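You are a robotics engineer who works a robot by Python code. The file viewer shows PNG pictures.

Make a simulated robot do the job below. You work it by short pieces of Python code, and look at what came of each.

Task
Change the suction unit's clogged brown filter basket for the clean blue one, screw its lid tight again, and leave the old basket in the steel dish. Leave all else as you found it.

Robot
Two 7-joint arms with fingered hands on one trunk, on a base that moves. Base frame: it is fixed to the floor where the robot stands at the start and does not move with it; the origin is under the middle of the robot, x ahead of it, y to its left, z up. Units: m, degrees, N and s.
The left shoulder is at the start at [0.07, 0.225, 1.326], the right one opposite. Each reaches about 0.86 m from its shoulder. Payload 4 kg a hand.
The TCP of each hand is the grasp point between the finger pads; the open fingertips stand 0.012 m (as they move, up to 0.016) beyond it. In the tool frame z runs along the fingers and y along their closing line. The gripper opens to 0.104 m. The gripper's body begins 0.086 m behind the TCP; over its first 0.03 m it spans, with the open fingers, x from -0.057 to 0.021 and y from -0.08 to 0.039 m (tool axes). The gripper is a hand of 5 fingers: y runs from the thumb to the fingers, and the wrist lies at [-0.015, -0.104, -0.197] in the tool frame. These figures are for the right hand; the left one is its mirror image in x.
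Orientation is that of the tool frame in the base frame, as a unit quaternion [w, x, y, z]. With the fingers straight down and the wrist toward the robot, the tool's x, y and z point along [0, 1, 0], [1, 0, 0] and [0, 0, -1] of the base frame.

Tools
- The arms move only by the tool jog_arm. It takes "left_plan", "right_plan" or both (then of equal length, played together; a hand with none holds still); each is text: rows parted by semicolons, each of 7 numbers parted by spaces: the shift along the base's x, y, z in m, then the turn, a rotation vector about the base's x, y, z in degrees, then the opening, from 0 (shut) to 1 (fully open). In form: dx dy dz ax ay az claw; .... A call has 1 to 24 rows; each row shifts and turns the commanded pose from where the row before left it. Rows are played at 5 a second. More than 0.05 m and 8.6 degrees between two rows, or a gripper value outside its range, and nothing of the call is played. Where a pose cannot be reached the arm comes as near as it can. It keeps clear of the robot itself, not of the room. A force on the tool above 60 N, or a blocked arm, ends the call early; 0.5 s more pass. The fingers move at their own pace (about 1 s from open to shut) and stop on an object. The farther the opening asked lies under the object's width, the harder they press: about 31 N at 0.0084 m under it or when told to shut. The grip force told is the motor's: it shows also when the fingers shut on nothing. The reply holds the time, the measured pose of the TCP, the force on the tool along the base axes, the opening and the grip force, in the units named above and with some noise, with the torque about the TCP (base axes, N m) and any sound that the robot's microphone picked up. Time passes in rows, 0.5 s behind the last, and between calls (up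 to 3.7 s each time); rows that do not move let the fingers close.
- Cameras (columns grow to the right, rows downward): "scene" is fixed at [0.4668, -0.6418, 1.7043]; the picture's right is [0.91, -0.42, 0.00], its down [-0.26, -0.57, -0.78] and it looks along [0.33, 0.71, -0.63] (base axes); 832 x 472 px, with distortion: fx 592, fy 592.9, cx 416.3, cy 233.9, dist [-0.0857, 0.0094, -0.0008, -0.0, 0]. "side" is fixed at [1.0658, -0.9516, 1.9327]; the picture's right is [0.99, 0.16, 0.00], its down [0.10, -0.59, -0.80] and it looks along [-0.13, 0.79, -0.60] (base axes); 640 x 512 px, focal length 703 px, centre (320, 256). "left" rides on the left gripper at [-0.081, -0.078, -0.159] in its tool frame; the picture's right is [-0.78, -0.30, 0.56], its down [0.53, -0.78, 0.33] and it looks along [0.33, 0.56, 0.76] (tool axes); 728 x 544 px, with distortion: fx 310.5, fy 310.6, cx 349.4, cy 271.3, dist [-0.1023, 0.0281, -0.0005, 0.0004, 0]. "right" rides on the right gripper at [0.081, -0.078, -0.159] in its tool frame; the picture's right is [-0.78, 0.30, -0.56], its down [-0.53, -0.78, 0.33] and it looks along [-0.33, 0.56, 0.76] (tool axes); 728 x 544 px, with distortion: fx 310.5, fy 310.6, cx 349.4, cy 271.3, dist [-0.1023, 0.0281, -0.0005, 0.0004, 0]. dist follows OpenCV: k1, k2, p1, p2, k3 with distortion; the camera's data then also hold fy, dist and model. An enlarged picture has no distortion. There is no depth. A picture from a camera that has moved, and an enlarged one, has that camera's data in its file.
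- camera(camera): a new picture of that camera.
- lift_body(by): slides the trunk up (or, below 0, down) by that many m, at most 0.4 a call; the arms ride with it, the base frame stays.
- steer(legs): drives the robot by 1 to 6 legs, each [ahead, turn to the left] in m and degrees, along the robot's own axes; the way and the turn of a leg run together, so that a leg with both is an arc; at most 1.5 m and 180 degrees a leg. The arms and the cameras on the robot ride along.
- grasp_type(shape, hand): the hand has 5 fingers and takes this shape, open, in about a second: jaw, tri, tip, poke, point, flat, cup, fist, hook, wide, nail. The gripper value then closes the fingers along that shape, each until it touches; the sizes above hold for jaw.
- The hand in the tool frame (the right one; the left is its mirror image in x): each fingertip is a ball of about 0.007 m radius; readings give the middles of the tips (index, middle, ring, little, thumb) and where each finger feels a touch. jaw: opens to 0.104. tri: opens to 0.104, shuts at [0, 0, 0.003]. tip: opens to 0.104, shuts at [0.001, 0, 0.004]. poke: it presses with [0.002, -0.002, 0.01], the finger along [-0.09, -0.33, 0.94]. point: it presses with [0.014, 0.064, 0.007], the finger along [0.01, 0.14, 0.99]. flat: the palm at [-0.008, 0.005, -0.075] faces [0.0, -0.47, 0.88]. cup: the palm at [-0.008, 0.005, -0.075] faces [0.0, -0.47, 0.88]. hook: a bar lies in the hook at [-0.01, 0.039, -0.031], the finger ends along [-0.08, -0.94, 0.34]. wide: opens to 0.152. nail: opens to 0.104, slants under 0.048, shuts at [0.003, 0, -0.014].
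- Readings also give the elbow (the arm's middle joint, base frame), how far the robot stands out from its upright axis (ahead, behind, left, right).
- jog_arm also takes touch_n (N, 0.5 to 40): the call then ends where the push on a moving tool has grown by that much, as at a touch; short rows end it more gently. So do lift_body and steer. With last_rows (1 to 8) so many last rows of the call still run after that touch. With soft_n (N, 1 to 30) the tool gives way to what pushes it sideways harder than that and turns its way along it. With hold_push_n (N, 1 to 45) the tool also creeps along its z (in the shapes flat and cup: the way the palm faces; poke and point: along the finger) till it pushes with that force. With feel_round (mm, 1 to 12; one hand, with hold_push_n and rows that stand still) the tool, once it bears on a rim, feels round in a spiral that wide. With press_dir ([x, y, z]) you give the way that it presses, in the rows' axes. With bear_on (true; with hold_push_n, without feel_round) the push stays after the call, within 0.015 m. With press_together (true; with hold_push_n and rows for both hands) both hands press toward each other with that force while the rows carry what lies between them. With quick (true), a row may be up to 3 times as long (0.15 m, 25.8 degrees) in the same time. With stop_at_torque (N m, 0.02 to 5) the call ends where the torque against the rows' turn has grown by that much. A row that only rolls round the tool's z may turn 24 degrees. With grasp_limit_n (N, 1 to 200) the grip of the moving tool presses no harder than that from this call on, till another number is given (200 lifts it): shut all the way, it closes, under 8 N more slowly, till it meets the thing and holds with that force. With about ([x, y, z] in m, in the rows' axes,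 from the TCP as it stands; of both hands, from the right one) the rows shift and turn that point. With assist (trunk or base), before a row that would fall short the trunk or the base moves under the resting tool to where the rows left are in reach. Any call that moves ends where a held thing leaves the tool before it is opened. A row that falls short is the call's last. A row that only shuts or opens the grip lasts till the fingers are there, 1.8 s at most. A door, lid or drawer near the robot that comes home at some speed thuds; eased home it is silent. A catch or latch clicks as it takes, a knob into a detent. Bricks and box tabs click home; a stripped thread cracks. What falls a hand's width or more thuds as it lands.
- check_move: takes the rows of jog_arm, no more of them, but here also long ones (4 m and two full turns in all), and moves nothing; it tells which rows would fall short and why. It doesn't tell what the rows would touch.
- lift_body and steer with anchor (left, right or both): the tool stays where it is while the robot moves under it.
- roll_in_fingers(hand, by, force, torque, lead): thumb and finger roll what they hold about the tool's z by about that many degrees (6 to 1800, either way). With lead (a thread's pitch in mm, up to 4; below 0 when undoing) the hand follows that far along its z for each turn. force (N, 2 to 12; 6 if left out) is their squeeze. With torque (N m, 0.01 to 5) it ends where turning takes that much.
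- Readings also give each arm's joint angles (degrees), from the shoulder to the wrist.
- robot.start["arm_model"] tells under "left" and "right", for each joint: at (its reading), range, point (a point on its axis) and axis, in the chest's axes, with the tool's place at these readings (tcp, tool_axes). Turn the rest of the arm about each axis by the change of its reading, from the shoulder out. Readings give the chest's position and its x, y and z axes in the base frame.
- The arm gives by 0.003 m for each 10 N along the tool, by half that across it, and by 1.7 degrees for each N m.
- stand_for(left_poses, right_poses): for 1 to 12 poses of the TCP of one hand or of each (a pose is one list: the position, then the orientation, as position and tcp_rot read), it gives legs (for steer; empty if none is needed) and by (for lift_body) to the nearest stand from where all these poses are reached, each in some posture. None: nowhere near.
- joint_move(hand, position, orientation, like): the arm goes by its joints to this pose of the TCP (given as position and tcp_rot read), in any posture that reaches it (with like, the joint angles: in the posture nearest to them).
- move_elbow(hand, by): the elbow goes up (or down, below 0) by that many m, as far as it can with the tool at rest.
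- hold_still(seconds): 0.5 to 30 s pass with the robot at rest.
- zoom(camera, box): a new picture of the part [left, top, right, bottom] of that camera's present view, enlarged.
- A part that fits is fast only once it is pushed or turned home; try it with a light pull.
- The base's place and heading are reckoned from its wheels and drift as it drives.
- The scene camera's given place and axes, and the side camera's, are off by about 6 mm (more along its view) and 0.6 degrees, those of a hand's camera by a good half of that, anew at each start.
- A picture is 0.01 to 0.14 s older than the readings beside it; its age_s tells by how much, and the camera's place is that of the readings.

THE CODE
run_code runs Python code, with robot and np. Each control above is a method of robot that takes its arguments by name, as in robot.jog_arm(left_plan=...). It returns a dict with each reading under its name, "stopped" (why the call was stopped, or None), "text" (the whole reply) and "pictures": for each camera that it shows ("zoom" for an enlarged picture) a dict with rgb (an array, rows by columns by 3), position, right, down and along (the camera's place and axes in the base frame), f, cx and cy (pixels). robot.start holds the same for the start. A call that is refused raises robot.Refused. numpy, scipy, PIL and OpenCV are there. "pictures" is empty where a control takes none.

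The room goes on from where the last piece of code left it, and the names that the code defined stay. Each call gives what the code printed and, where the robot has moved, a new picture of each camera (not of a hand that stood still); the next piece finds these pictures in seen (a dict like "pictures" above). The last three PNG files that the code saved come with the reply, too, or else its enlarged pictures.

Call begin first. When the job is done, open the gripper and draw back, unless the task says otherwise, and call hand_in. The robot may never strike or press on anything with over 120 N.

Request:
begin()

```text
The code runs in /workdir/runs/start0.
clock: 0.0
left_position: [0.4879, 0.28, 1.1769]
left_tcp_rot: [-0.001, 0.707, 0.707, 0.0]
left_wrist_force: [0.2, 0.6, -0.2]
left_wrist_torque: [-0.01, 0.02, -0.01]
left_gripper_width: 0.1036
left_grip_force: 0.1
left_shape: jaw
left_fingertips: [[-0.0063, 0.058, 0.003], [0.0112, 0.0594, 0.0038], [0.0278, 0.0601, 0.0], [0.0431, 0.0572, -0.0187], [-0.0005, -0.0583, 0.0016]]
left_joint angles: [39.2, 46.3, -13.8, 126.5, 48.1, -107.6, 36.2]
left_elbow: [0.2302, 0.4626, 1.1591]
right_position: [0.5986, -0.211, 1.138]
right_tcp_rot: [0.0, 0.707, 0.707, 0.0]
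right_wrist_force: [-0.3, 0.3, 0.0]
right_wrist_torque: [0.02, -0.01, 0.01]
right_gripper_width: 0.1037
right_grip_force: 0.1
right_shape: jaw
right_fingertips: [[0.0068, 0.0582, 0.0029], [-0.0116, 0.0591, 0.0041], [-0.0283, 0.059, -0.0002], [-0.0428, 0.0574, -0.0193], [-0.0003, -0.0591, 0.0023]]
right_joint angles: [43.3, 16.3, -13.9, 104.2, 18.0, -105.8, 17.7]
right_elbow: [0.3012, -0.3161, 1.1074]
trunk travel left (down, up): [-0.821, 0.119]
robot x, y, heading: [-0.0002, -0.0013, 0.3]
stands out: [0.676, 0.27, 0.541, 0.379]
chest position: [0.0011, 0.001, 1.327]
chest axes: [[1.0, 0.0, -0.0002], [0.0, 1.0, -0.0001], [0.0002, 0.0001, 1.0]]
at 0 s; pictures: scene, right, left, side
```

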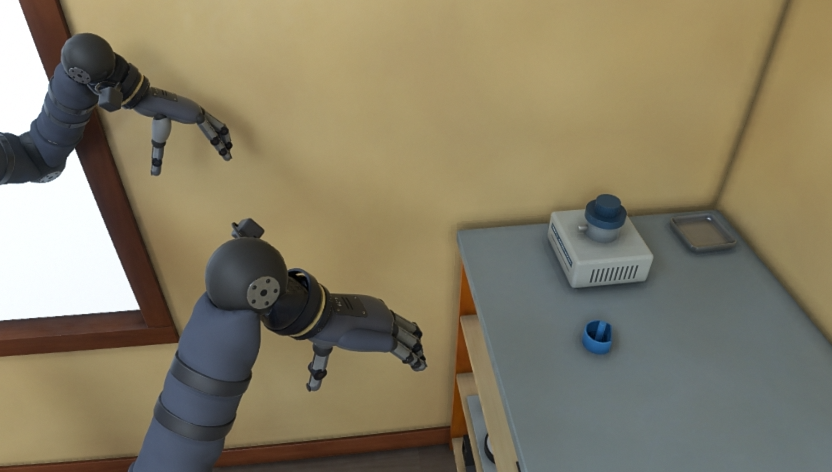

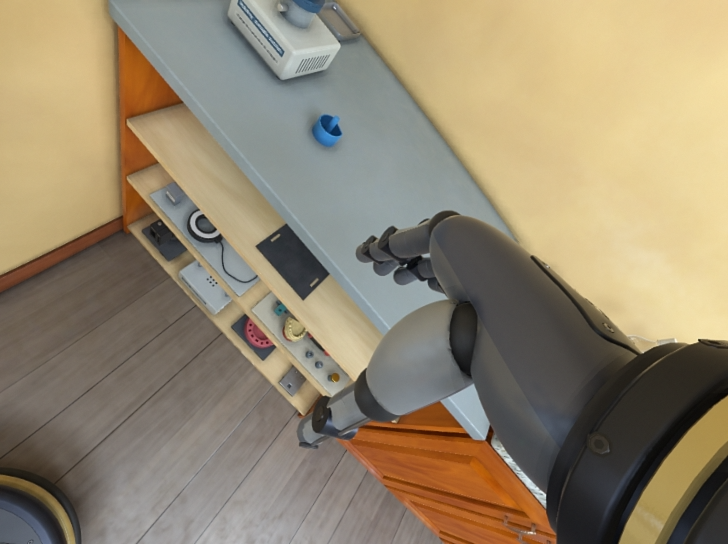

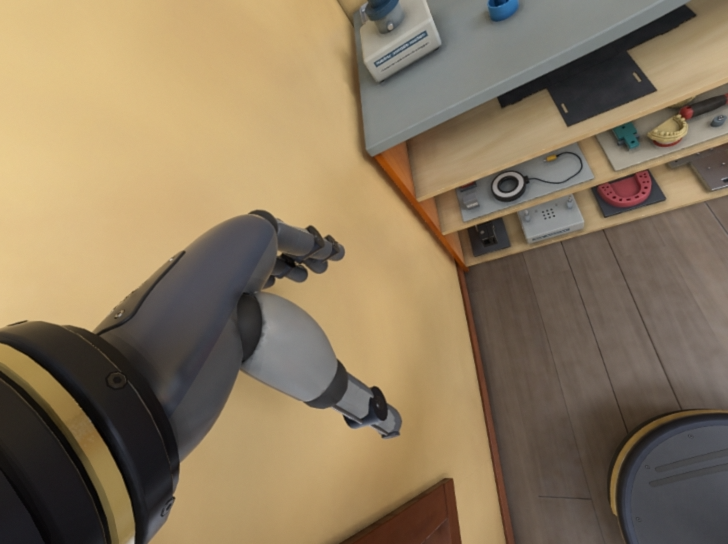

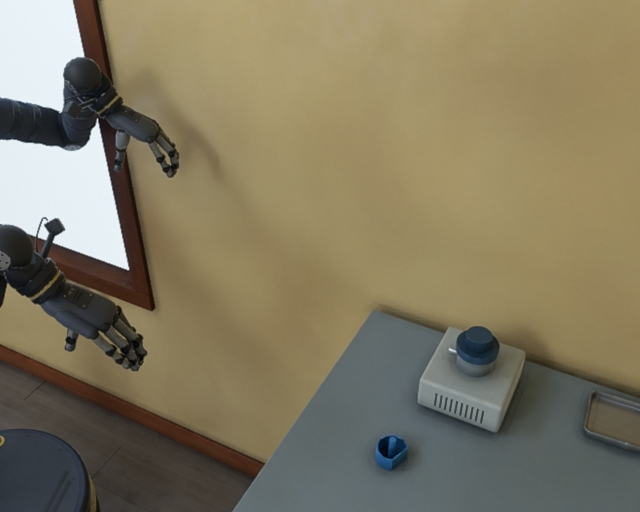

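```python
from PIL import Image
import cv2
print(robot.start.keys())
for k,v in robot.start['pictures'].items():
    print(k,{a:b for a,b in v.items() if a!='rgb'})
print(robot.start['arm_model'])
z1=robot.zoom(camera='scene',box=[530,170,750,370])
z2=robot.zoom(camera='side',box=[360,300,640,490])
z3=robot.zoom(camera='right',box=[210,0,380,160])
```

```text
dict_keys(['stopped', 'text', 'clock', 'left_position', 'left_tcp_rot', 'left_wrist_force', 'left_wrist_torque', 'left_gripper_width', 'left_grip_force', 'left_shape', 'left_fingertips', 'left_joint angles', 'left_elbow', 'right_position', 'right_tcp_rot', 'right_wrist_force', 'right_wrist_torque', 'right_gripper_width', 'right_grip_force', 'right_shape', 'right_fingertips', 'right_joint angles', 'right_elbow', 'trunk travel left (down, up)', 'robot x, y, heading', 'stands out', 'chest position', 'chest axes', 'pictures', 'arm_model'])
scene {'position': array([ 0.4668, -0.6418,  1.7043]), 'right': array([ 0.9073, -0.4204,  0.    ]), 'down': array([-0.2639, -0.5695, -0.7785]), 'along': array([ 0.3273,  0.7063, -0.6277]), 'f': 592.0, 'cx': 416.3, 'cy': 233.9, 'fy': 592.9, 'dist': array([-0.0857,  0.0094, -0.0008, -0.    ,  0.    ]), 'model': 'radial', 'age_s': 0.023}
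right {'position': array([ 0.5206, -0.1286,  1.2961]), 'right': array([ 0.2965, -0.7756,  0.5573]), 'down': array([-0.7771, -0.535 , -0.3312]), 'along': array([ 0.5551, -0.3348, -0.7614]), 'f': 310.5, 'cx': 349.4, 'cy': 271.3, 'fy': 310.6, 'dist': array([-0.1023,  0.0281, -0.0005,  0.0004,  0.    ]), 'model': 'radial', 'age_s': 0.021}
left {'position': array([0.4085, 0.1989, 1.336 ]), 'right': array([-0.2943, -0.7774, -0.5559]), 'down': array([-0.778 ,  0.5328, -0.3332]), 'along': array([ 0.5551,  0.3344, -0.7616]), 'f': 310.5, 'cx': 349.4, 'cy': 271.3, 'fy': 310.6, 'dist': array([-0.1023,  0.0281, -0.0005,  0.0004,  0.    ]), 'model': 'radial', 'age_s': 0.018}
side {'position': array([ 1.0658, -0.9516,  1.9327]), 'right': array([0.9872, 0.1596, 0.    ]), 'down': array([ 0.0959, -0.5934, -0.7992]), 'along': array([-0.1275,  0.789 , -0.6011]), 'f': 703.4, 'cx': 320.0, 'cy': 256.0, 'age_s': 0.033}
{'left': {'at': [39.15, 46.26, -13.84, 126.54, 48.15, -107.6, 36.23], 'range': [[-66.0, 170.0], [-23.0, 147.0], [-147.0, 147.0], [2.0, 144.0], [-164.0, 164.0], [-115.0, 115.0], [-172.0, 172.0]], 'point': [[0.0698, 0.1549, 0.0001], [0.0698, 0.2249, 0.0001], [0.113, 0.2964, -0.053], [0.2311, 0.46, -0.1672], [0.2913, 0.4138, -0.1003], [0.3825, 0.2951, 0.0481], [0.4156, 0.2951, 0.0042]], 'axis': [[0.0, -1.0, -0.0001], [0.7754, 0.0, 0.6315], [-0.4366, -0.7225, 0.5361], [0.2575, -0.6713, -0.695], [-0.4326, 0.5631, -0.7041], [-0.4718, -0.8069, -0.3554], [-0.6015, -0.0001, 0.7988]], 'slides': [False, False, False, False, False, False, False], 'tcp': [0.4869, 0.2801, -0.1491], 'tool_axes': [[-0.0005, 1.0, -0.0002], [1.0, 0.0005, -0.0003], [-0.0003, -0.0002, -1.0]]}, 'right': {'at': [43.26, 16.34, -13.94, 104.19, 18.01, -105.75, 17.73], 'range': [[-66.0, 170.0], [-23.0, 147.0], [-147.0, 147.0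], [2.0, 144.0], [-164.0, 164.0], [-115.0, 115.0], [-172.0, 172.0]], 'point': [[0.0698, -0.1551, 0.0001], [0.0698, -0.2251, 0.0001], [0.1349, -0.2529, -0.0691], [0.3019, -0.3133, -0.2182], [0.3747, -0.2885, -0.1525], [0.4947, -0.2268, 0.0095], [0.5278, -0.2268, -0.0345]], 'axis': [[0.0, -1.0, -0.0001], [-0.7282, 0.0, -0.6854], [0.6577, -0.2812, -0.6988], [-0.0117, -0.9314, 0.3638], [0.5689, 0.293, 0.7684], [0.243, -0.9525, 0.1833], [0.6017, -0.0001, -0.7987]], 'slides': [False, False, False, False, False, False, False], 'tcp': [0.5991, -0.2118, -0.1878], 'tool_axes': [[0.0002, 1.0, 0.0], [1.0, -0.0002, -0.0001], [-0.0001, 0.0, -1.0]]}}
at 0 s; pictures: 002_zoom.png, 003_zoom.png, 004_zoom.png
```

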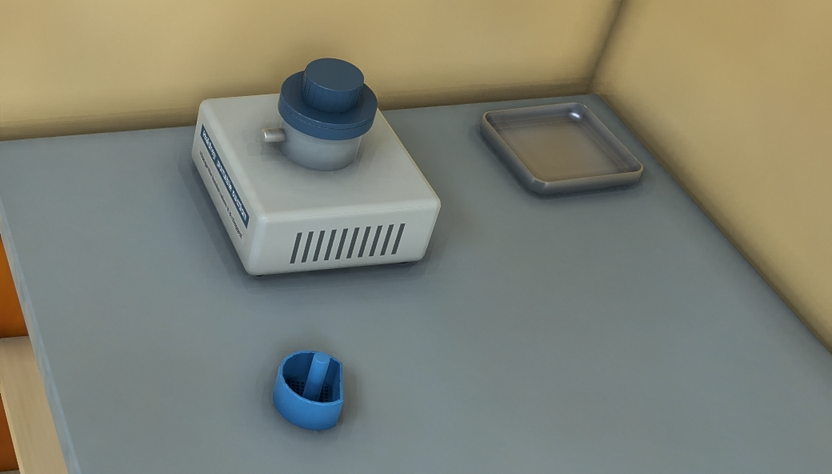

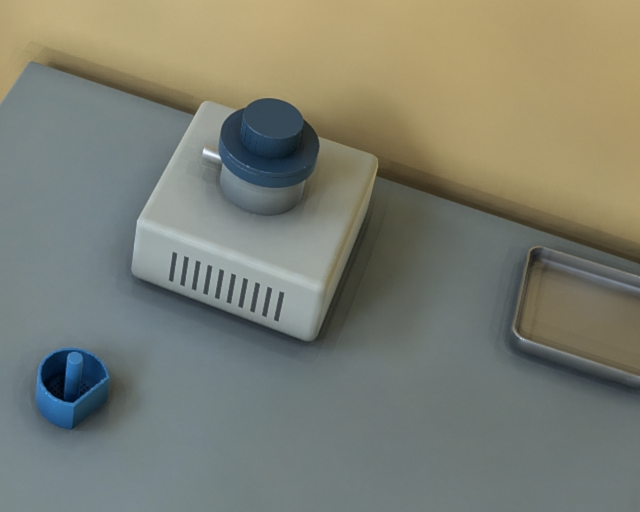

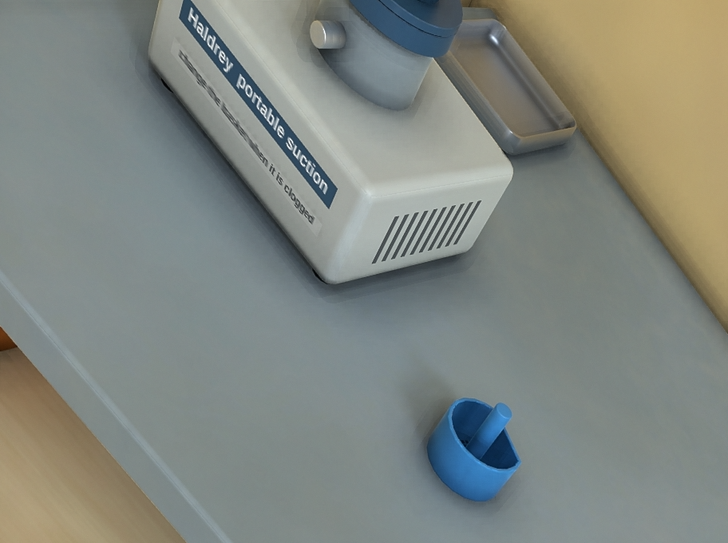

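```python
np.set_printoptions(precision=4,suppress=True)
from scipy.spatial.transform import Rotation as Rot
def ray(p,u,v):
    fy=p.get('fy',p['f'])
    if 'dist' in p and p['dist'] is not None:
        K=np.array([[p['f'],0,p['cx']],[0,fy,p['cy']],[0,0,1.]])
        x,y=cv2.undistortPointsIter(np.array([[[u,v]]],float),K,np.array(p['dist'],float),None,None,(3,100,1e-9))[0,0]
    else:
        x,y=(u-p['cx'])/p['f'],(v-p['cy'])/fy
    d=np.array(p['along'])+x*np.array(p['right'])+y*np.array(p['down'])
    return np.array(p['position']),d/np.linalg.norm(d)
def proj(p,X):
    X=np.atleast_2d(X)-np.array(p['position'])
    c=np.stack([X@p['right'],X@p['down'],X@p['along']],1)
    fy=p.get('fy',p['f'])
    K=np.array([[p['f'],0,p['cx']],[0,fy,p['cy']],[0,0,1.]])
    d=np.array(p['dist'],float) if 'dist' in p and p['dist'] is not None else np.zeros(5)
    return cv2.projectPoints(c,np.zeros(3),np.zeros(3),K,d)[0][:,0]
def tri(obs):
    A=np.zeros((3,3));b=np.zeros(3);R=[]
    for p,u,v in obs:
        o,d=ray(p,u,v);M=np.eye(3)-np.outer(d,d);A+=M;b+=M@o;R.append((o,M))
    X=np.linalg.solve(A,b)
    return X,np.array([np.linalg.norm(M@(X-o)) for o,M in R])
def onz(p,u,v,z):
    o,d=ray(p,u,v);return o+d*(z-o[2])/d[2]
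Z1,Z2,Z3=[z['pictures']['zoom'] for z in (z1,z2,z3)]
print({a:b for a,b in Z1.items() if a!='rgb'})
print('knob top',tri([(Z1,334,74),(Z2,272,119)]))
print('stem top',tri([(Z1,322,357),(Z2,75,358),(Z3,503,410)]))
print('nozzle',tri([(Z1,266,135),(Z2,205,154),(Z3,319,34)]))
print('box corner bottom FR',tri([(Z1,251,273),(Z2,134,273),(Z3,328,283)]))
print('box corner top BR',tri([(Z1,440,205),(Z2,324,284),(Z3,511,168)]))
print('dish corner',tri([(Z1,484,113),(Z2,533,249)]))
print('dish corner2',tri([(Z1,537,183),(Z2,514,333)]))
P=robot.start['pictures']
print('table corner',tri([(P['scene'],458,231),(P['side'],375,310),(P['left'],366,150)]))
```

```text
{'position': array([ 0.4668, -0.6418,  1.7043]), 'right': array([ 0.9073, -0.4204,  0.    ]), 'down': array([-0.2639, -0.5695, -0.7785]), 'along': array([ 0.3273,  0.7063, -0.6277]), 'f': 1359.4, 'cx': -111.2, 'cy': 150.4, 'age_s': 0.023}
knob top (array([1.2062, 0.0503, 1.0256]), array([0.0042, 0.0042]))
stem top (array([ 1.0636, -0.1457,  0.9356]), array([0.0053, 0.0041, 0.0027]))
nozzle (array([1.1546, 0.0532, 0.9768]), array([0.0066, 0.0059, 0.0037]))
box corner bottom FR (array([ 1.1052, -0.0149,  0.8923]), array([0.0062, 0.0041, 0.0032]))
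box corner top BR (array([ 1.25  , -0.0619,  0.9567]), array([0.0061, 0.0036, 0.0037]))
dish corner (array([1.4474, 0.0752, 0.8874]), array([0.0058, 0.0058]))
dish corner2 (array([ 1.4189, -0.0223,  0.8848]), array([0.0036, 0.0036]))
table corner (array([0.9933, 0.2565, 0.8771]), array([0.0066, 0.0046, 0.0034]))
at 0 s; pictures: none, as the robot has not moved
```

```python
zt=0.88
for n,c,u,v in [('front corner','scene',458,231),('front edge','scene',519,468),('back corner','scene',716,208),('back edge','scene',830,345),('front corner','side',375,310),('front edge','side',234,510),('wall edge','side',638,398),('fe','right',113,20),('fe2','right',478,438),('fe','left',368,152),('fe','left',685,2)]:
    print(n,c,onz(P[c],u,v,zt))
for n,c,u,v in [('wall floor','left',463,272),('wall floor','left',506,540),('wall floor','right',122,228),('wall floor','right',2,292),('cab floor','right',305,415),('cab floor','left',725,196),('base','left',610,490),('base','left',700,410),('base','right',82,530),('wall floor','side',260,475),('wall floor','side',2,360)]:
    print(n,c,onz(P[c],u,v,0))
print(robot.start['text'])
```

```text
front corner scene [0.9854 0.2559 0.88  ]
front edge scene [ 0.8011 -0.2883  0.88  ]
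back corner scene [1.591  0.0725 0.88  ]
back edge scene [ 1.4591 -0.34    0.88  ]
front corner side [0.9976 0.2496 0.88  ]
front edge side [ 0.8131 -0.2947  0.88  ]
wall edge side [1.5327 0.072  0.88  ]
fe right [0.9649 0.2233 0.88  ]
fe2 right [ 0.6661 -0.7012  0.88  ]
fe left [0.9844 0.2534 0.88  ]
fe left [ 0.799  -0.2509  0.88  ]
wall floor left [1.0212 0.2644 0.    ]
wall floor left [0.0791 0.5956 0.    ]
wall floor right [1.019 0.261 0.   ]
wall floor right [0.6368 0.383  0.    ]
cab floor right [ 0.7061 -0.7438  0.    ]
cab floor left [ 0.7586 -0.5973  0.    ]
base left [0.1311 0.2258 0.    ]
base left [ 0.2478 -0.1064  0.    ]
base right [ 0.1612 -0.2009  0.    ]
wall floor side [0.6523 0.3915 0.    ]
wall floor side [-0.4379  0.7389  0.    ]
clock: 0.0
left_position: [0.4879, 0.28, 1.1769]
left_tcp_rot: [-0.001, 0.707, 0.707, 0.0]
left_wrist_force: [0.2, 0.6, -0.2]
left_wrist_torque: [-0.01, 0.02, -0.01]
left_gripper_width: 0.1036
left_grip_force: 0.1
left_shape: jaw
left_fingertips: [[-0.0063, 0.058, 0.003], [0.0112, 0.0594, 0.0038], [0.0278, 0.0601, 0.0], [0.0431, 0.0572, -0.0187], [-0.0005, -0.0583, 0.0016]]
left_joint angles: [39.2, 46.3, -13.8, 126.5, 48.1, -107.6, 36.2]
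left_elbow: [0.2302, 0.4626, 1.1591]
right_position: [0.5986, -0.211, 1.138]
right_tcp_rot: [0.0, 0.707, 0.707, 0.0]
right_wrist_force: [-0.3, 0.3, 0.0]
right_wrist_torque: [0.02, -0.01, 0.01]
right_gripper_width: 0.1037
right_grip_force: 0.1
right_shape: jaw
right_fingertips: [[0.0068, 0.0582, 0.0029], [-0.0116, 0.0591, 0.0041], [-0.0283, 0.059, -0.0002], [-0.0428, 0.0574, -0.0193], [-0.0003, -0.0591, 0.0023]]
right_joint angles: [43.3, 16.3, -13.9, 104.2, 18.0, -105.8, 17.7]
right_elbow: [0.3012, -0.3161, 1.1074]
trunk travel left (down, up): [-0.821, 0.119]
robot x, y, heading: [-0.0002, -0.0013, 0.3]
stands out: [0.676, 0.27, 0.541, 0.379]
chest position: [0.0011, 0.001, 1.327]
chest axes: [[1.0, 0.0, -0.0002], [0.0, 1.0, -0.0001], [0.0002, 0.0001, 1.0]]
at 0 s; pictures: none, as the robot has not moved
```

```python
TH=np.radians(-18.7)
U=np.array([np.cos(TH),np.sin(TH),0]);V=np.array([-np.sin(TH),np.cos(TH),0]);W=np.array([0,0,1.])
RM=np.stack([U,V,W],1)
def room(X): return np.array(X)@RM
def base(X): return RM@np.array(X)
AM=robot.start['arm_model']
def fk(hand,q):
    m=AM[hand];R=np.eye(3);t=np.zeros(3);pts=[]
    for i in range(7):
        p=np.array(m['point'][i]);a=np.array(m['axis'][i]);a=a/np.linalg.norm(a)
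        pts.append(R@p+t)
        Ri=Rot.from_rotvec(a*np.radians(q[i]-m['at'][i])).as_matrix()
        t=t+R@(p-Ri@p);R=R@Ri
    return R@np.array(m['tcp'])+t, R@np.array(m['tool_axes']).T, np.array(pts)
def q2R(q): return Rot.from_quat([q[1],q[2],q[3],q[0]]).as_matrix()
def R2q(R):
    q=Rot.from_matrix(R).as_quat();return [q[3],q[0],q[1],q[2]]
last=robot.start
def show(r,hands=('left','right')):
    global last
    last=r
    print('t',r['clock'],'stopped',r['stopped'],'base',r['robot x, y, heading'],'out',r['stands out'],'chest z',r['chest position'][2])
    for h in hands:
        R=q2R(r[h+'_tcp_rot'])
        print(h,'room',room(r[h+'_position']),'y',room(R[:,1]).round(3),'z',room(R[:,2]).round(3),'F',room(r[h+'_wrist_force']).round(1),'T',room(r[h+'_wrist_torque']).round(2),'w',r[h+'_gripper_width'],'g',r[h+'_grip_force'])
        print('   q',r[h+'_joint angles'],'elbow',room(r[h+'_elbow']))
r=robot.move_elbow(hand='left',by=-0.08)
print(r['text'])
show(r)
print(fk('left',r['left_joint angles']))
```

```text
clock: 0.8
left_position: [0.4882, 0.2796, 1.1766]
left_tcp_rot: [-0.001, 0.707, 0.707, -0.002]
left_wrist_force: [0.3, -0.5, 1.3]
left_wrist_torque: [0.0, -0.02, -0.02]
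left_gripper_width: 0.1036
left_grip_force: 0.0
left_shape: jaw
left_fingertips: [[-0.0063, 0.058, 0.003], [0.0112, 0.0594, 0.0038], [0.0278, 0.0601, 0.0], [0.0431, 0.0572, -0.0187], [-0.0005, -0.0583, 0.0016]]
left_joint angles: [36.7, 36.3, -6.4, 126.5, 40.5, -115.0, 28.0]
left_elbow: [0.2465, 0.4196, 1.1249]
left hand out of reach, approached as far as the arm can: row 1
right_position: [0.601, -0.2119, 1.1378]
right_tcp_rot: [-0.001, 0.707, 0.707, -0.001]
right_wrist_force: [0.7, -0.2, -0.1]
right_wrist_torque: [0.0, -0.02, -0.03]
right_gripper_width: 0.1037
right_grip_force: 0.1
right_shape: jaw
right_fingertips: [[0.0068, 0.0582, 0.0029], [-0.0116, 0.0591, 0.0041], [-0.0283, 0.059, -0.0002], [-0.0428, 0.0574, -0.0193], [-0.0003, -0.0591, 0.0023]]
right_joint angles: [43.3, 16.3, -14.0, 104.1, 18.0, -105.7, 17.7]
right_elbow: [0.3012, -0.3161, 1.1074]
trunk travel left (down, up): [-0.821, 0.119]
robot x, y, heading: [-0.0002, -0.0013, 0.3]
stands out: [0.676, 0.27, 0.495, 0.38]
chest position: [0.0013, 0.0005, 1.327]
chest axes: [[1.0, 0.0, -0.0003], [0.0, 1.0, 0.0003], [0.0003, -0.0003, 1.0]]
t 0.8 stopped None base [-0.0002, -0.0013, 0.3] out [0.676, 0.27, 0.495, 0.38] chest z 1.327
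left room [0.3728 0.4214 1.1766] y [ 0.947  0.321 -0.004] z [-0.004 -0.003 -1.   ] F [ 0.4 -0.4  1.3] T [ 0.01 -0.02 -0.02] w 0.1036 g 0.0
   q [36.7, 36.3, -6.4, 126.5, 40.5, -115.0, 28.0] elbow [0.099  0.4765 1.1249]
right room [ 0.6372 -0.008   1.1378] y [ 0.947  0.321 -0.003] z [-0.003 -0.001 -1.   ] F [ 0.7  0.  -0.1] T [ 0.01 -0.02 -0.03] w 0.1037 g 0.1
   q [43.3, 16.3, -14.0, 104.1, 18.0, -105.7, 17.7] elbow [ 0.3866 -0.2028  1.1074]
(array([ 0.487 ,  0.2801, -0.1495]), array([[-0.0002,  1.    , -0.0008],
       [ 1.    ,  0.0002, -0.0013],
       [-0.0013, -0.0008, -1.    ]]), array([[ 0.0698,  0.1549,  0.0001],
       [ 0.0698,  0.2249,  0.0001],
       [ 0.1175,  0.2835, -0.0639],
       [ 0.2455,  0.4185, -0.2023],
       [ 0.3014,  0.3848, -0.125 ],
       [ 0.3827,  0.2954,  0.0477],
       [ 0.4158,  0.2953,  0.0038]]))
at 1 s; pictures: scene, side
```

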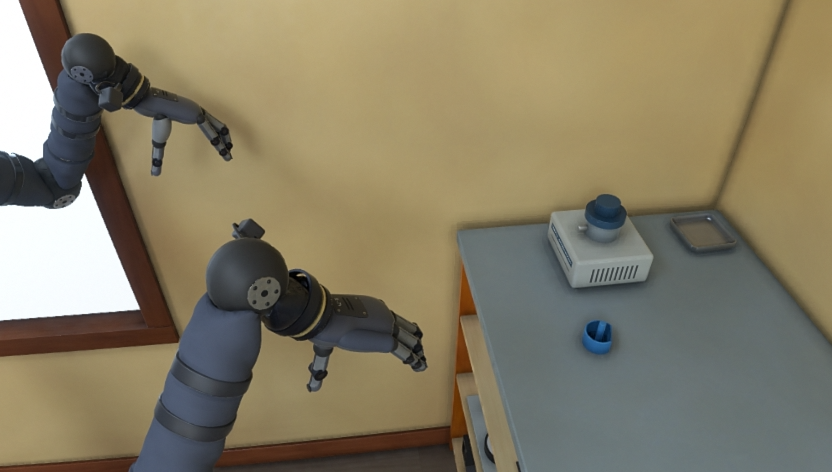

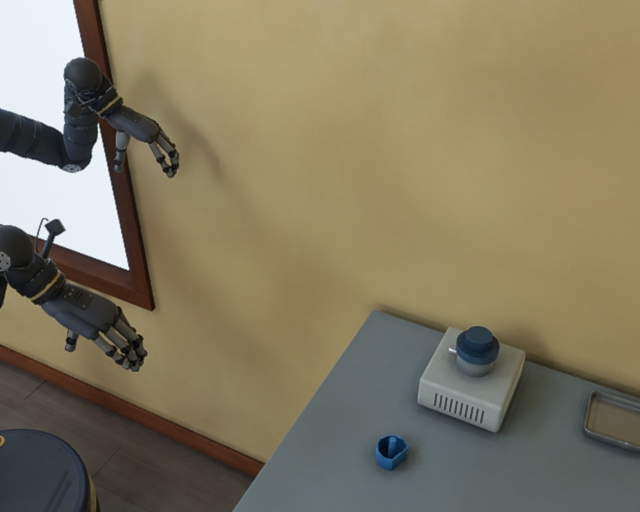

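```python
from scipy.optimize import least_squares
def Rz(a): return Rot.from_euler('z',a,degrees=True).as_matrix()
R0=np.array([[0,1,0],[1,0,0],[0,0,-1.]]).T
def toolR(yaw,pitch=0,roll=0):
    # room frame; pitch>0 tilts the fingers forward (along tool y)
    return Rz(yaw)@Rot.from_euler('y',-pitch,degrees=True).as_matrix()@Rot.from_euler('x',roll,degrees=True).as_matrix()@R0
def ik(hand,p,R,q0=None,elb=None):
    m=AM[hand];rg=np.array(m['range']);q0=np.array(m['at'] if q0 is None else q0,float)
    q0=np.clip(q0,rg[:,0]+3.1,rg[:,1]-3.1)
    def f(q):
        pp,RR,pts=fk(hand,q)
        return np.r_[(pp-p)*1000,Rot.from_matrix(RR@R.T).as_rotvec()*300,(q-q0)*0.01]
    s=least_squares(f,q0,bounds=(rg[:,0]+3,rg[:,1]-3),max_nfev=60)
    return s.x,np.linalg.norm(s.fun[:6])
def iks(hand,stand,p,R,q0=None):
    u,v,h,zc=stand;Rb=Rz(h)
    q,e=ik(hand,Rb.T@(np.array(p)-[u,v,zc]),Rb.T@R,q0)
    pts=fk(hand,q)[2]@Rb.T+[u,v,zc]
    return q,e,pts
import time
t0=time.time()
for stand in [(0.55,0.12,15,1.327),(0.55,0.15,30,1.327),(0.55,0.15,45,1.327),(0.55,0.15,30,1.42)]:
    print(stand)
    for name,p in [('lid',(1.127,0.434,1.01)),('blue',(1.055,0.199,0.92)),('dish',(1.39,0.45,0.93))]:
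        out=[]
        for yaw in range(-40,161,20):
            q,e,pts=iks('right',stand,p,toolR(yaw))
            out.append('%d:%s'%(yaw,'ok' if e<1 else '%.0f'%e))
        print('  ',name,' '.join(out))
print(time.time()-t0)
```

```text
(0.55, 0.12, 15, 1.327)
   lid -40:60 -20:31 0:3 20:ok 40:ok 60:ok 80:ok 100:6 120:34 140:62 160:88
   blue -40:ok -20:ok 0:ok 20:ok 40:ok 60:ok 80:ok 100:ok 120:ok 140:ok 160:ok
   dish -40:200 -20:177 0:160 20:152 40:152 60:163 80:181 100:204 120:229 140:254 160:276
(0.55, 0.15, 30, 1.327)
   lid -40:ok -20:ok 0:ok 20:ok 40:ok 60:ok 80:ok 100:ok 120:ok 140:ok 160:24
   blue -40:ok -20:ok 0:ok 20:ok 40:ok 60:ok 80:ok 100:ok 120:ok 140:ok 160:ok
   dish -40:132 -20:109 0:91 20:82 40:84 60:97 80:117 100:142 120:168 140:193 160:215
(0.55, 0.15, 45, 1.327)
   lid -40:ok -20:ok 0:ok 20:ok 40:ok 60:ok 80:ok 100:ok 120:ok 140:ok 160:ok
   blue -40:ok -20:ok 0:ok 20:ok 40:ok 60:ok 80:ok 100:ok 120:ok 140:ok 160:ok
   dish -40:84 -20:59 0:41 20:33 40:36 60:50 80:71 100:98 120:125 140:150 160:171
(0.55, 0.15, 30, 1.42)
   lid -40:ok -20:ok 0:ok 20:ok 40:ok 60:ok 80:ok 100:ok 120:ok 140:18 160:42
   blue -40:ok -20:ok 0:ok 20:ok 40:ok 60:ok 80:ok 100:ok 120:ok 140:ok 160:ok
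   dish -40:159 -20:137 0:121 20:113 40:115 60:126 80:145 100:168 120:192 140:216 160:236
17.162964582443237
at 1 s; pictures: none, as the robot has not moved
```

```python
grip={'left':1.0,'right':1.0}
def pose(h,r=None):
    r=r or last
    return room(r[h+'_position']), RM.T@q2R(r[h+'_tcp_rot'])
def mkrows(dp,rv,g,step=0.03,ang=6.0,n=None,g0=None):
    dp=base(dp);rv=base(rv)
    if n is None: n=max(1,int(np.ceil(max(np.linalg.norm(dp)/step,np.linalg.norm(rv)/ang))))
    return ['%.5f %.5f %.5f %.4f %.4f %.4f %.4f'%(*(dp/n),*(rv/n),g) for i in range(n)]
def delta(h,p=None,R=None):
    p0,Rc=pose(h)
    dp=np.zeros(3) if p is None else np.array(p)-p0
    rv=np.zeros(3) if R is None else Rot.from_matrix(R@Rc.T).as_rotvec(degrees=True)
    return dp,rv
def play(h,rows,quiet=False,**kw):
    global last
    for i in range(0,len(rows),24):
        r=robot.jog_arm(**{h+'_plan':';'.join(rows[i:i+24])},**kw);last=r
        extra=[l for l in r['text'].split('\n') if not l.startswith(('left_','right_','clock','trunk travel','robot x','stands out','chest '))]
        if extra: print('  >>',extra)
        if r['stopped']: break
    if not quiet: show(r,(h,))
    return r
def rel(h,dp=(0,0,0),rv=(0,0,0),g=None,step=0.03,ang=6.0,n=None,still=0,quiet=False,**kw):
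    if g is not None: grip[h]=g
    rows=mkrows(np.array(dp,float),np.array(rv,float),grip[h],step,ang,n)+['0 0 0 0 0 0 %.4f'%grip[h]]*still
    return play(h,rows,quiet,**kw)
def goto(h,p=None,R=None,**kw):
    dp,rv=delta(h,p,R);return rel(h,dp,rv,**kw)
def chk(h,p=None,R=None):
    dp,rv=delta(h,p,R)
    r=robot.check_move(**{h+'_plan':';'.join(mkrows(dp,rv,grip[h],0.05,8.5)[:24])})
    print(r['text'])
pL=room([0.45,0.10,1.07]);RL=toolR(18.7-25,45)
chk('left',pL,RL)
r=goto('left',pL,RL,ang=5)
```

```text
every row is in reach
left fingertips at the last pose, as now bent (base frame): [[0.485, 0.077, 1.11], [0.493, 0.092, 1.11], [0.499, 0.108, 1.113], [0.491, 0.128, 1.124], [0.412, 0.117, 1.027]]
  >> ["left joints allow a turn about the tool's z of: [80.0, -30.0]"]
t 3.5 stopped None base [-0.0002, -0.0013, 0.3] out [0.676, 0.27, 0.452, 0.38] chest z 1.3272
left room [0.3913 0.2402 1.0713] y [ 0.697 -0.079  0.713] z [ 0.709 -0.076 -0.701] F [ 0.7 -0.3  0. ] T [ 0.03 -0.01  0.  ] w 0.1036 g 0.1
   q [-13.0, 29.1, -21.0, 137.3, -1.7, -31.8, 22.8] elbow [-0.1007  0.3639  1.0385]
at 3 s; pictures: scene, left, side
```

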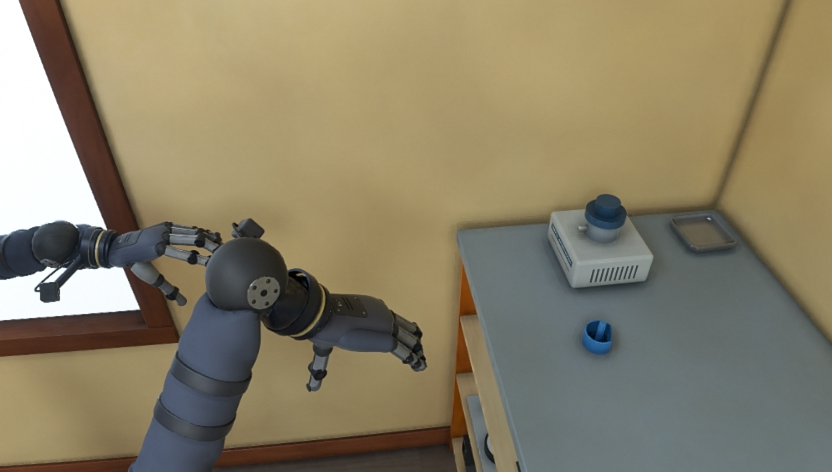

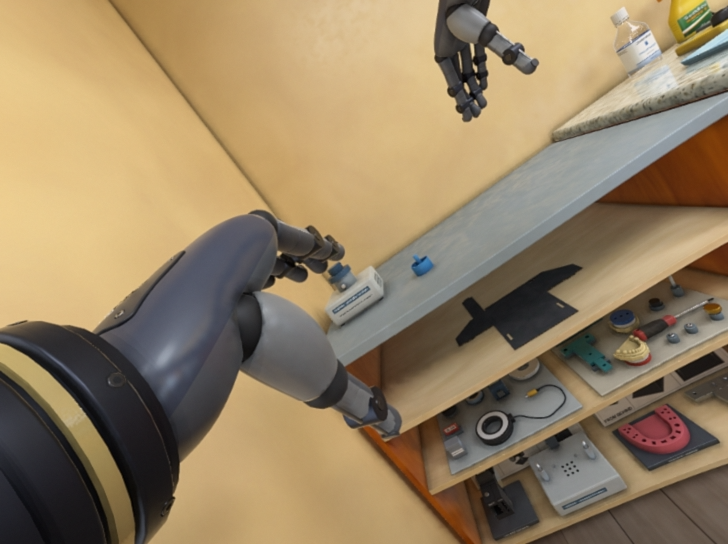

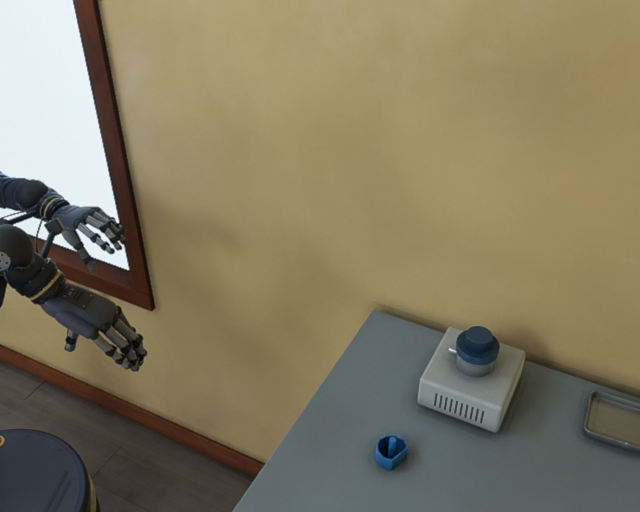

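```python
r=robot.move_elbow(hand='left',by=-0.03);show(r,('left',))
r=robot.steer(legs=[[0,-5.7],[0.42,0]]);print(r['text']);show(r)
```

```text
t 4.6 stopped None base [-0.0002, -0.0013, 0.3] out [0.676, 0.27, 0.353, 0.38] chest z 1.3253
left room [0.3915 0.2403 1.0716] y [ 0.698 -0.078  0.712] z [ 0.708 -0.074 -0.703] F [-0.6  0.3  0.2] T [ 0.02 -0.   -0.03] w 0.1036 g 0.0
   q [-17.9, 12.5, -10.8, 137.4, 20.4, -35.2, -10.0] elbow [-0.1046  0.2768  1.012 ]
clock: 8.1
left_position: [0.8774, 0.0083, 1.069]
left_tcp_rot: [0.335, 0.804, 0.453, 0.189]
left_wrist_force: [0.9, 0.6, -0.2]
left_wrist_torque: [0.01, 0.0, 0.0]
left_gripper_width: 0.1036
left_grip_force: 0.1
left_shape: jaw
left_fingertips: [[-0.0063, 0.058, 0.003], [0.0112, 0.0594, 0.0038], [0.0278, 0.0601, 0.0], [0.0431, 0.0572, -0.0187], [-0.0005, -0.0583, 0.0016]]
left_joint angles: [-17.9, 12.6, -10.9, 137.4, 20.3, -35.1, -9.8]
left_elbow: [0.4428, 0.2491, 1.0149]
right_position: [0.9938, -0.3205, 1.1375]
right_tcp_rot: [-0.001, 0.744, 0.668, -0.001]
right_wrist_force: [-0.3, -0.3, 0.1]
right_wrist_torque: [-0.01, 0.01, -0.01]
right_gripper_width: 0.1037
right_grip_force: 0.0
right_shape: jaw
right_fingertips: [[0.0068, 0.0582, 0.0029], [-0.0116, 0.0591, 0.0041], [-0.0283, 0.059, -0.0002], [-0.0428, 0.0574, -0.0193], [-0.0003, -0.0591, 0.0023]]
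right_joint angles: [43.3, 16.3, -13.9, 104.2, 18.0, -105.8, 17.7]
right_elbow: [0.6838, -0.391, 1.1076]
trunk travel left (down, up): [-0.821, 0.119]
robot x, y, heading: [0.4212, -0.0444, -6.2]
stands out: [0.677, 0.27, 0.355, 0.38]
chest position: [0.4207, -0.0432, 1.3256]
chest axes: [[0.9939, -0.1102, -0.0013], [0.1102, 0.9939, 0.0001], [0.0012, -0.0002, 1.0]]
t 8.1 stopped None base [0.4212, -0.0444, -6.2] out [0.677, 0.27, 0.355, 0.38] chest z 1.3256
left room [0.8284 0.2892 1.069 ] y [ 0.687 -0.153  0.71 ] z [ 0.693 -0.153 -0.704] F [ 0.7  0.9 -0.2] T [0.01 0.   0.  ] w 0.1036 g 0.1
   q [-17.9, 12.6, -10.9, 137.4, 20.3, -35.1, -9.8] elbow [0.3396 0.3779 1.0149]
right room [1.0441 0.015  1.1375] y [ 0.976  0.217 -0.003] z [-0.003 -0.001 -1.   ] F [-0.2 -0.4  0.1] T [-0.01  0.01 -0.01] w 0.1037 g 0.0
   q [43.3, 16.3, -13.9, 104.2, 18.0, -105.8, 17.7] elbow [ 0.7731 -0.1511  1.1076]
at 8 s; pictures: scene, right, left, side
```

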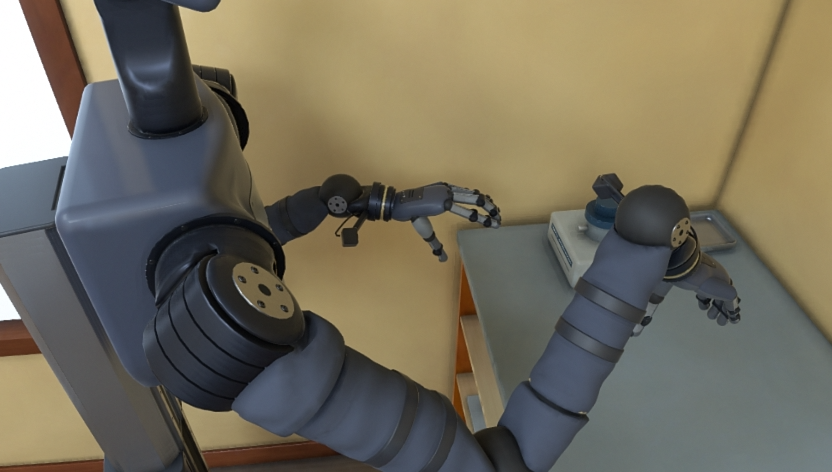

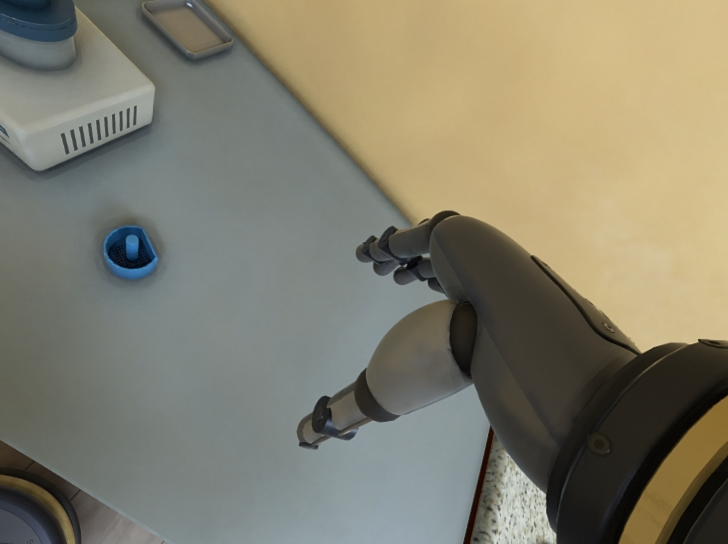

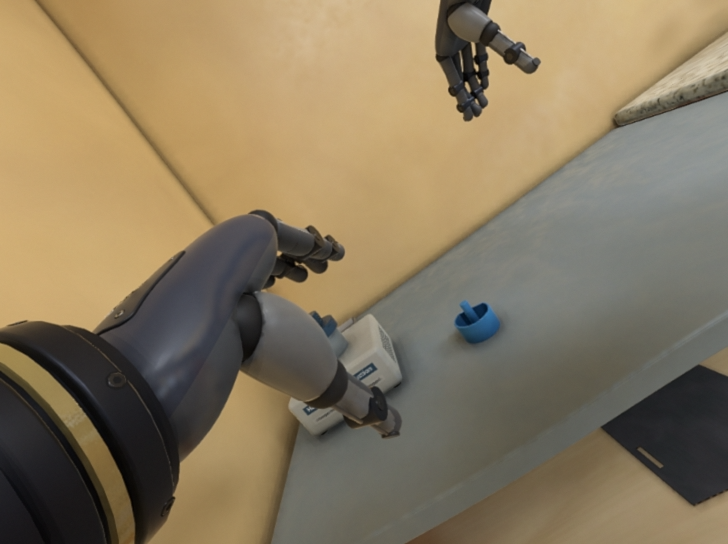

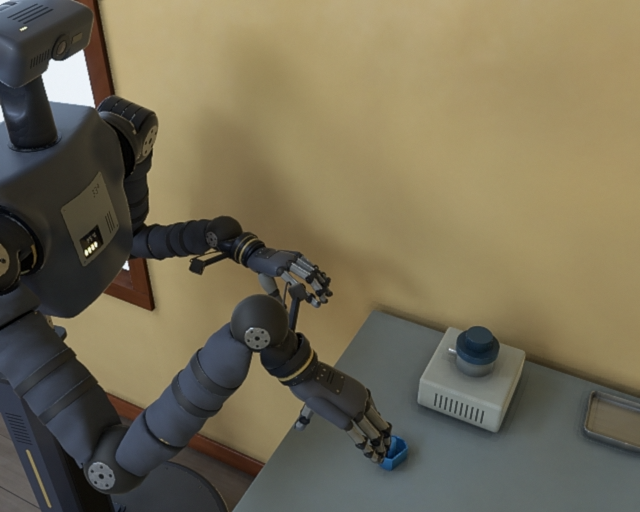

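```python
r=robot.steer(legs=[[0.14,0],[0,18]]);show(r);print(r['text'][-300:])
```

```text
t 10.8 stopped None base [0.5591, -0.0602, 11.4] out [0.676, 0.27, 0.355, 0.379] chest z 1.3257
left room [0.8889 0.4376 1.0704] y [0.701 0.062 0.711] z [ 0.708  0.065 -0.703] F [ 0.2  0.1 -0.2] T [-0.04 -0.01 -0.02] w 0.1036 g 0.1
   q [-17.8, 12.6, -10.9, 137.3, 20.3, -35.1, -9.8] elbow [0.3972 0.3733 1.0115]
right room [1.1755 0.2427 1.1388] y [0.865 0.502 0.001] z [ 0.002 -0.001 -1.   ] F [-0.3 -0.3 -0.4] T [0.   0.02 0.02] w 0.1036 g 0.0
   q [43.4, 16.3, -14.0, 104.1, 18.0, -105.8, 17.7] elbow [0.9696 0.0016 1.1056]

right_elbow: [0.9189, -0.3093, 1.1056]
trunk travel left (down, up): [-0.821, 0.119]
robot x, y, heading: [0.5591, -0.0602, 11.4]
stands out: [0.676, 0.27, 0.355, 0.379]
chest position: [0.5609, -0.0578, 1.3257]
chest axes: [[0.9804, 0.1972, -0.0001], [-0.1972, 0.9804, -0.0005], [0.0, 0.0005, 1.0]]
at 11 s; pictures: scene, right, left, side
```

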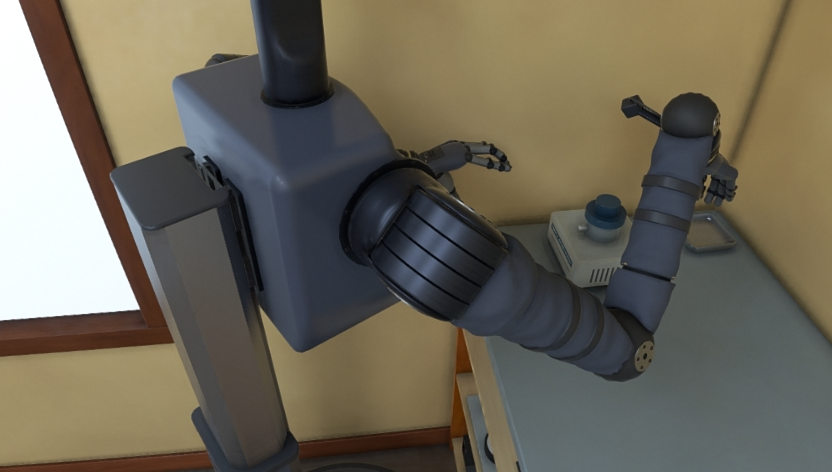

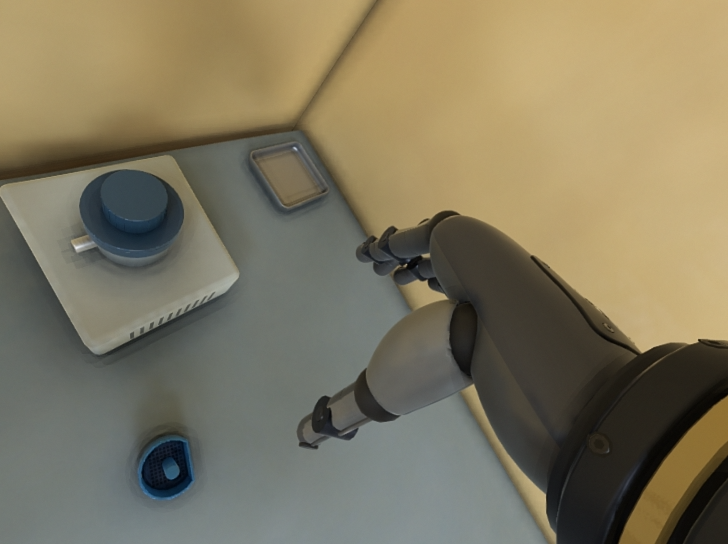

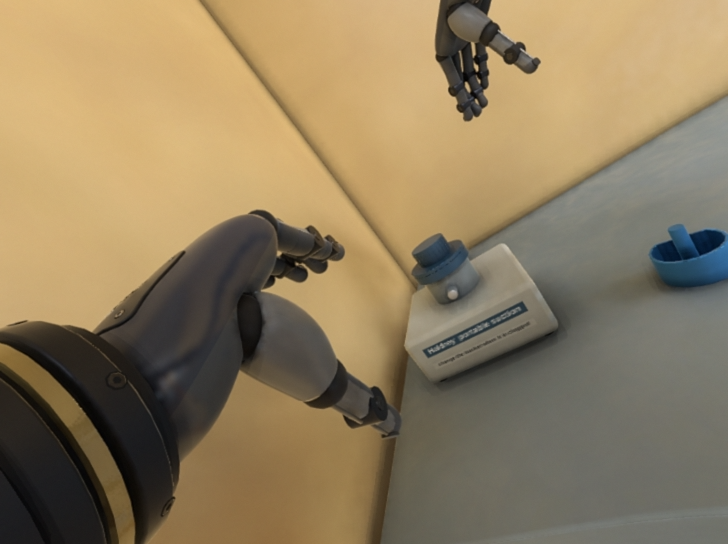

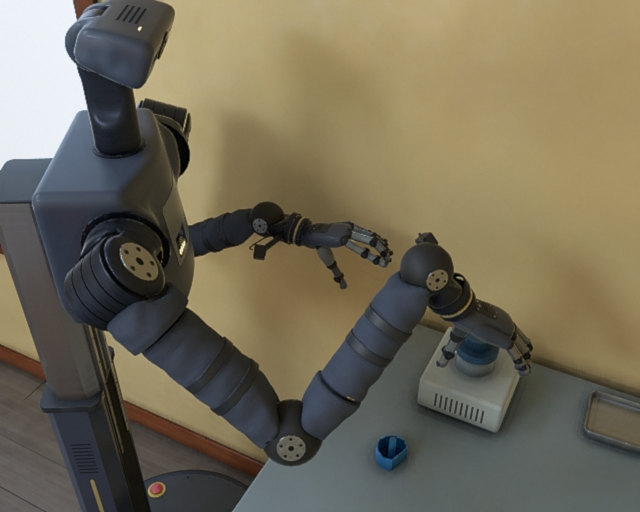

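```python
DB={}
def zoomat(cam,Xroom,size,name=None,pic=None):
    pic=pic or robot.camera(camera=cam)['pictures'][cam]
    c=proj(pic,base(Xroom))[0];H,Wd=pic['rgb'].shape[:2]
    w=size;h=size*H/Wd
    l=min(max(c[0]-w/2,0),Wd-w);t=min(max(c[1]-h/2,0),H-h)
    r=robot.zoom(camera=cam,box=[int(l),int(t),int(l+w),int(t+h)])
    p=dict(r['pictures']['zoom']);p['cam']=cam
    p['read']={k:v for k,v in r.items() if k not in('pictures','text')}
    p['last']={k:v for k,v in last.items() if k not in('pictures','text')}
    if name: DB[name]=p
    return p
LID=np.array([1.127,0.434,1.02]);BLUE=np.array([1.055,0.199,0.91])
a=zoomat('right',LID,200,'lidA');b=zoomat('right',BLUE,130,'blueA');c=zoomat('left',LID-[0,0,0.03],160,'lidL')
print(a['read'].keys());print({k:v for k,v in a.items() if k not in('rgb','read','last')})
```

```text
dict_keys(['stopped', '3.14 times; it has an f, cx and cy of its own'])
{'position': array([ 1.0993, -0.083 ,  1.2978]), 'right': array([ 0.4431, -0.702 ,  0.5575]), 'down': array([-0.6558, -0.6778, -0.3323]), 'along': array([ 0.6111, -0.2185, -0.7608]), 'f': 974.2, 'cx': 1164.7, 'cy': 549.5, 'age_s': 0.039, 'cam': 'right'}
at 11 s; pictures: 016_zoom.png, 018_zoom.png, 020_zoom.png
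```

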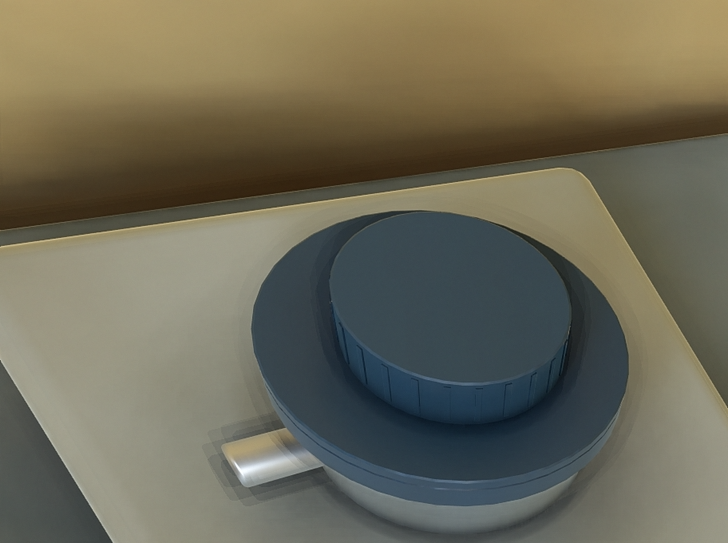

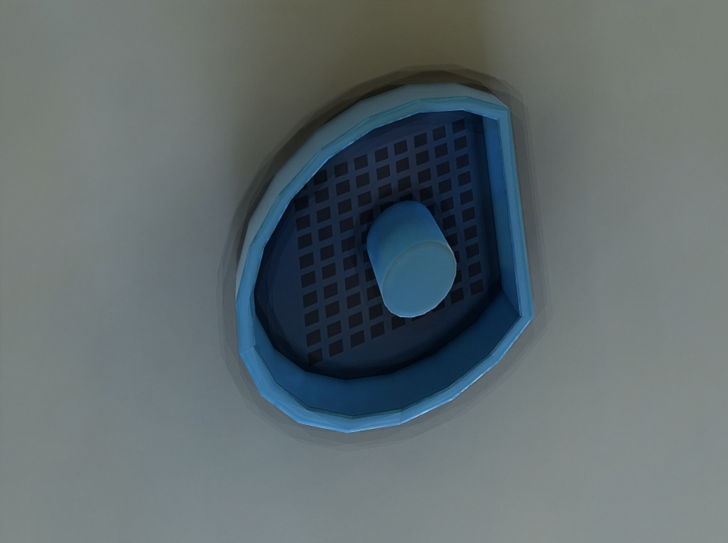

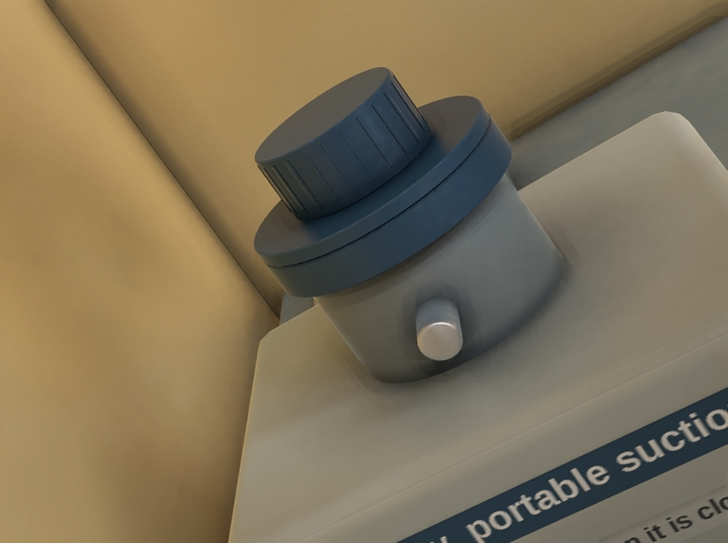

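```python
ps=[]
for i in range(6):
    p=robot.camera(camera='right')['pictures']['right'];ps.append(np.r_[p['position'],p['along']])
print(np.array(ps))
for i in range(5):
    r=robot.hold_still(seconds=0.5);print(r['right_position'],r['right_tcp_rot'],r['chest position'],r['robot x, y, heading'],r['right_joint angles'],r['right_wrist_force'])
last=r
p=robot.camera(camera='right')['pictures']['right'];print(p['position'],p['along'])
Rt=q2R(r['right_tcp_rot']);print(Rt.T@(p['position']-r['right_position']),Rt.T@p['right'],Rt.T@p['down'],Rt.T@p['along'])
```

```text
[[ 1.0993 -0.083   1.2978  0.6111 -0.2185 -0.7608]
 [ 1.0993 -0.083   1.2978  0.6111 -0.2185 -0.7608]
 [ 1.0993 -0.083   1.2978  0.6111 -0.2185 -0.7608]
 [ 1.0993 -0.083   1.2978  0.6111 -0.2185 -0.7608]
 [ 1.0993 -0.083   1.2978  0.6111 -0.2185 -0.7608]
 [ 1.0993 -0.083   1.2978  0.6111 -0.2185 -0.7608]]
[1.1913, -0.1475, 1.1386] [0.001, 0.634, 0.773, 0.0] [0.5609, -0.0582, 1.3257] [0.5591, -0.0602, 11.4] [43.4, 16.3, -14.0, 104.1, 18.0, -105.8, 17.7] [0.7, -0.4, -0.3]
[1.1914, -0.1475, 1.1387] [0.001, 0.633, 0.774, 0.0] [0.5622, -0.0583, 1.3253] [0.5591, -0.0602, 11.4] [43.4, 16.3, -14.0, 104.1, 18.0, -105.8, 17.7] [-0.8, 0.8, -0.1]
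[1.1914, -0.1475, 1.1387] [0.001, 0.633, 0.774, 0.0] [0.5622, -0.0584, 1.3253] [0.5591, -0.0602, 11.4] [43.4, 16.3, -14.0, 104.1, 18.0, -105.8, 17.7] [0.5, 0.8, 0.2]
[1.1914, -0.1475, 1.1386] [0.001, 0.633, 0.774, 0.0] [0.5622, -0.0584, 1.3253] [0.5591, -0.0602, 11.4] [43.4, 16.3, -14.0, 104.1, 18.0, -105.8, 17.7] [0.1, -0.6, 0.3]
[1.1914, -0.1475, 1.1386] [0.001, 0.633, 0.774, 0.0] [0.5622, -0.0584, 1.3253] [0.5591, -0.0602, 11.4] [43.4, 16.3, -14.0, 104.1, 18.0, -105.8, 17.7] [-0.6, -0.8, 0.0]
[ 1.0988 -0.0841  1.2965] [ 0.6114 -0.2189 -0.7604]
[ 0.0803 -0.078  -0.1581] [-0.7759  0.2963 -0.5567] [-0.5347 -0.7774  0.3314] [-0.3347  0.5548  0.7616]
at 13 s; pictures: scene, side
```

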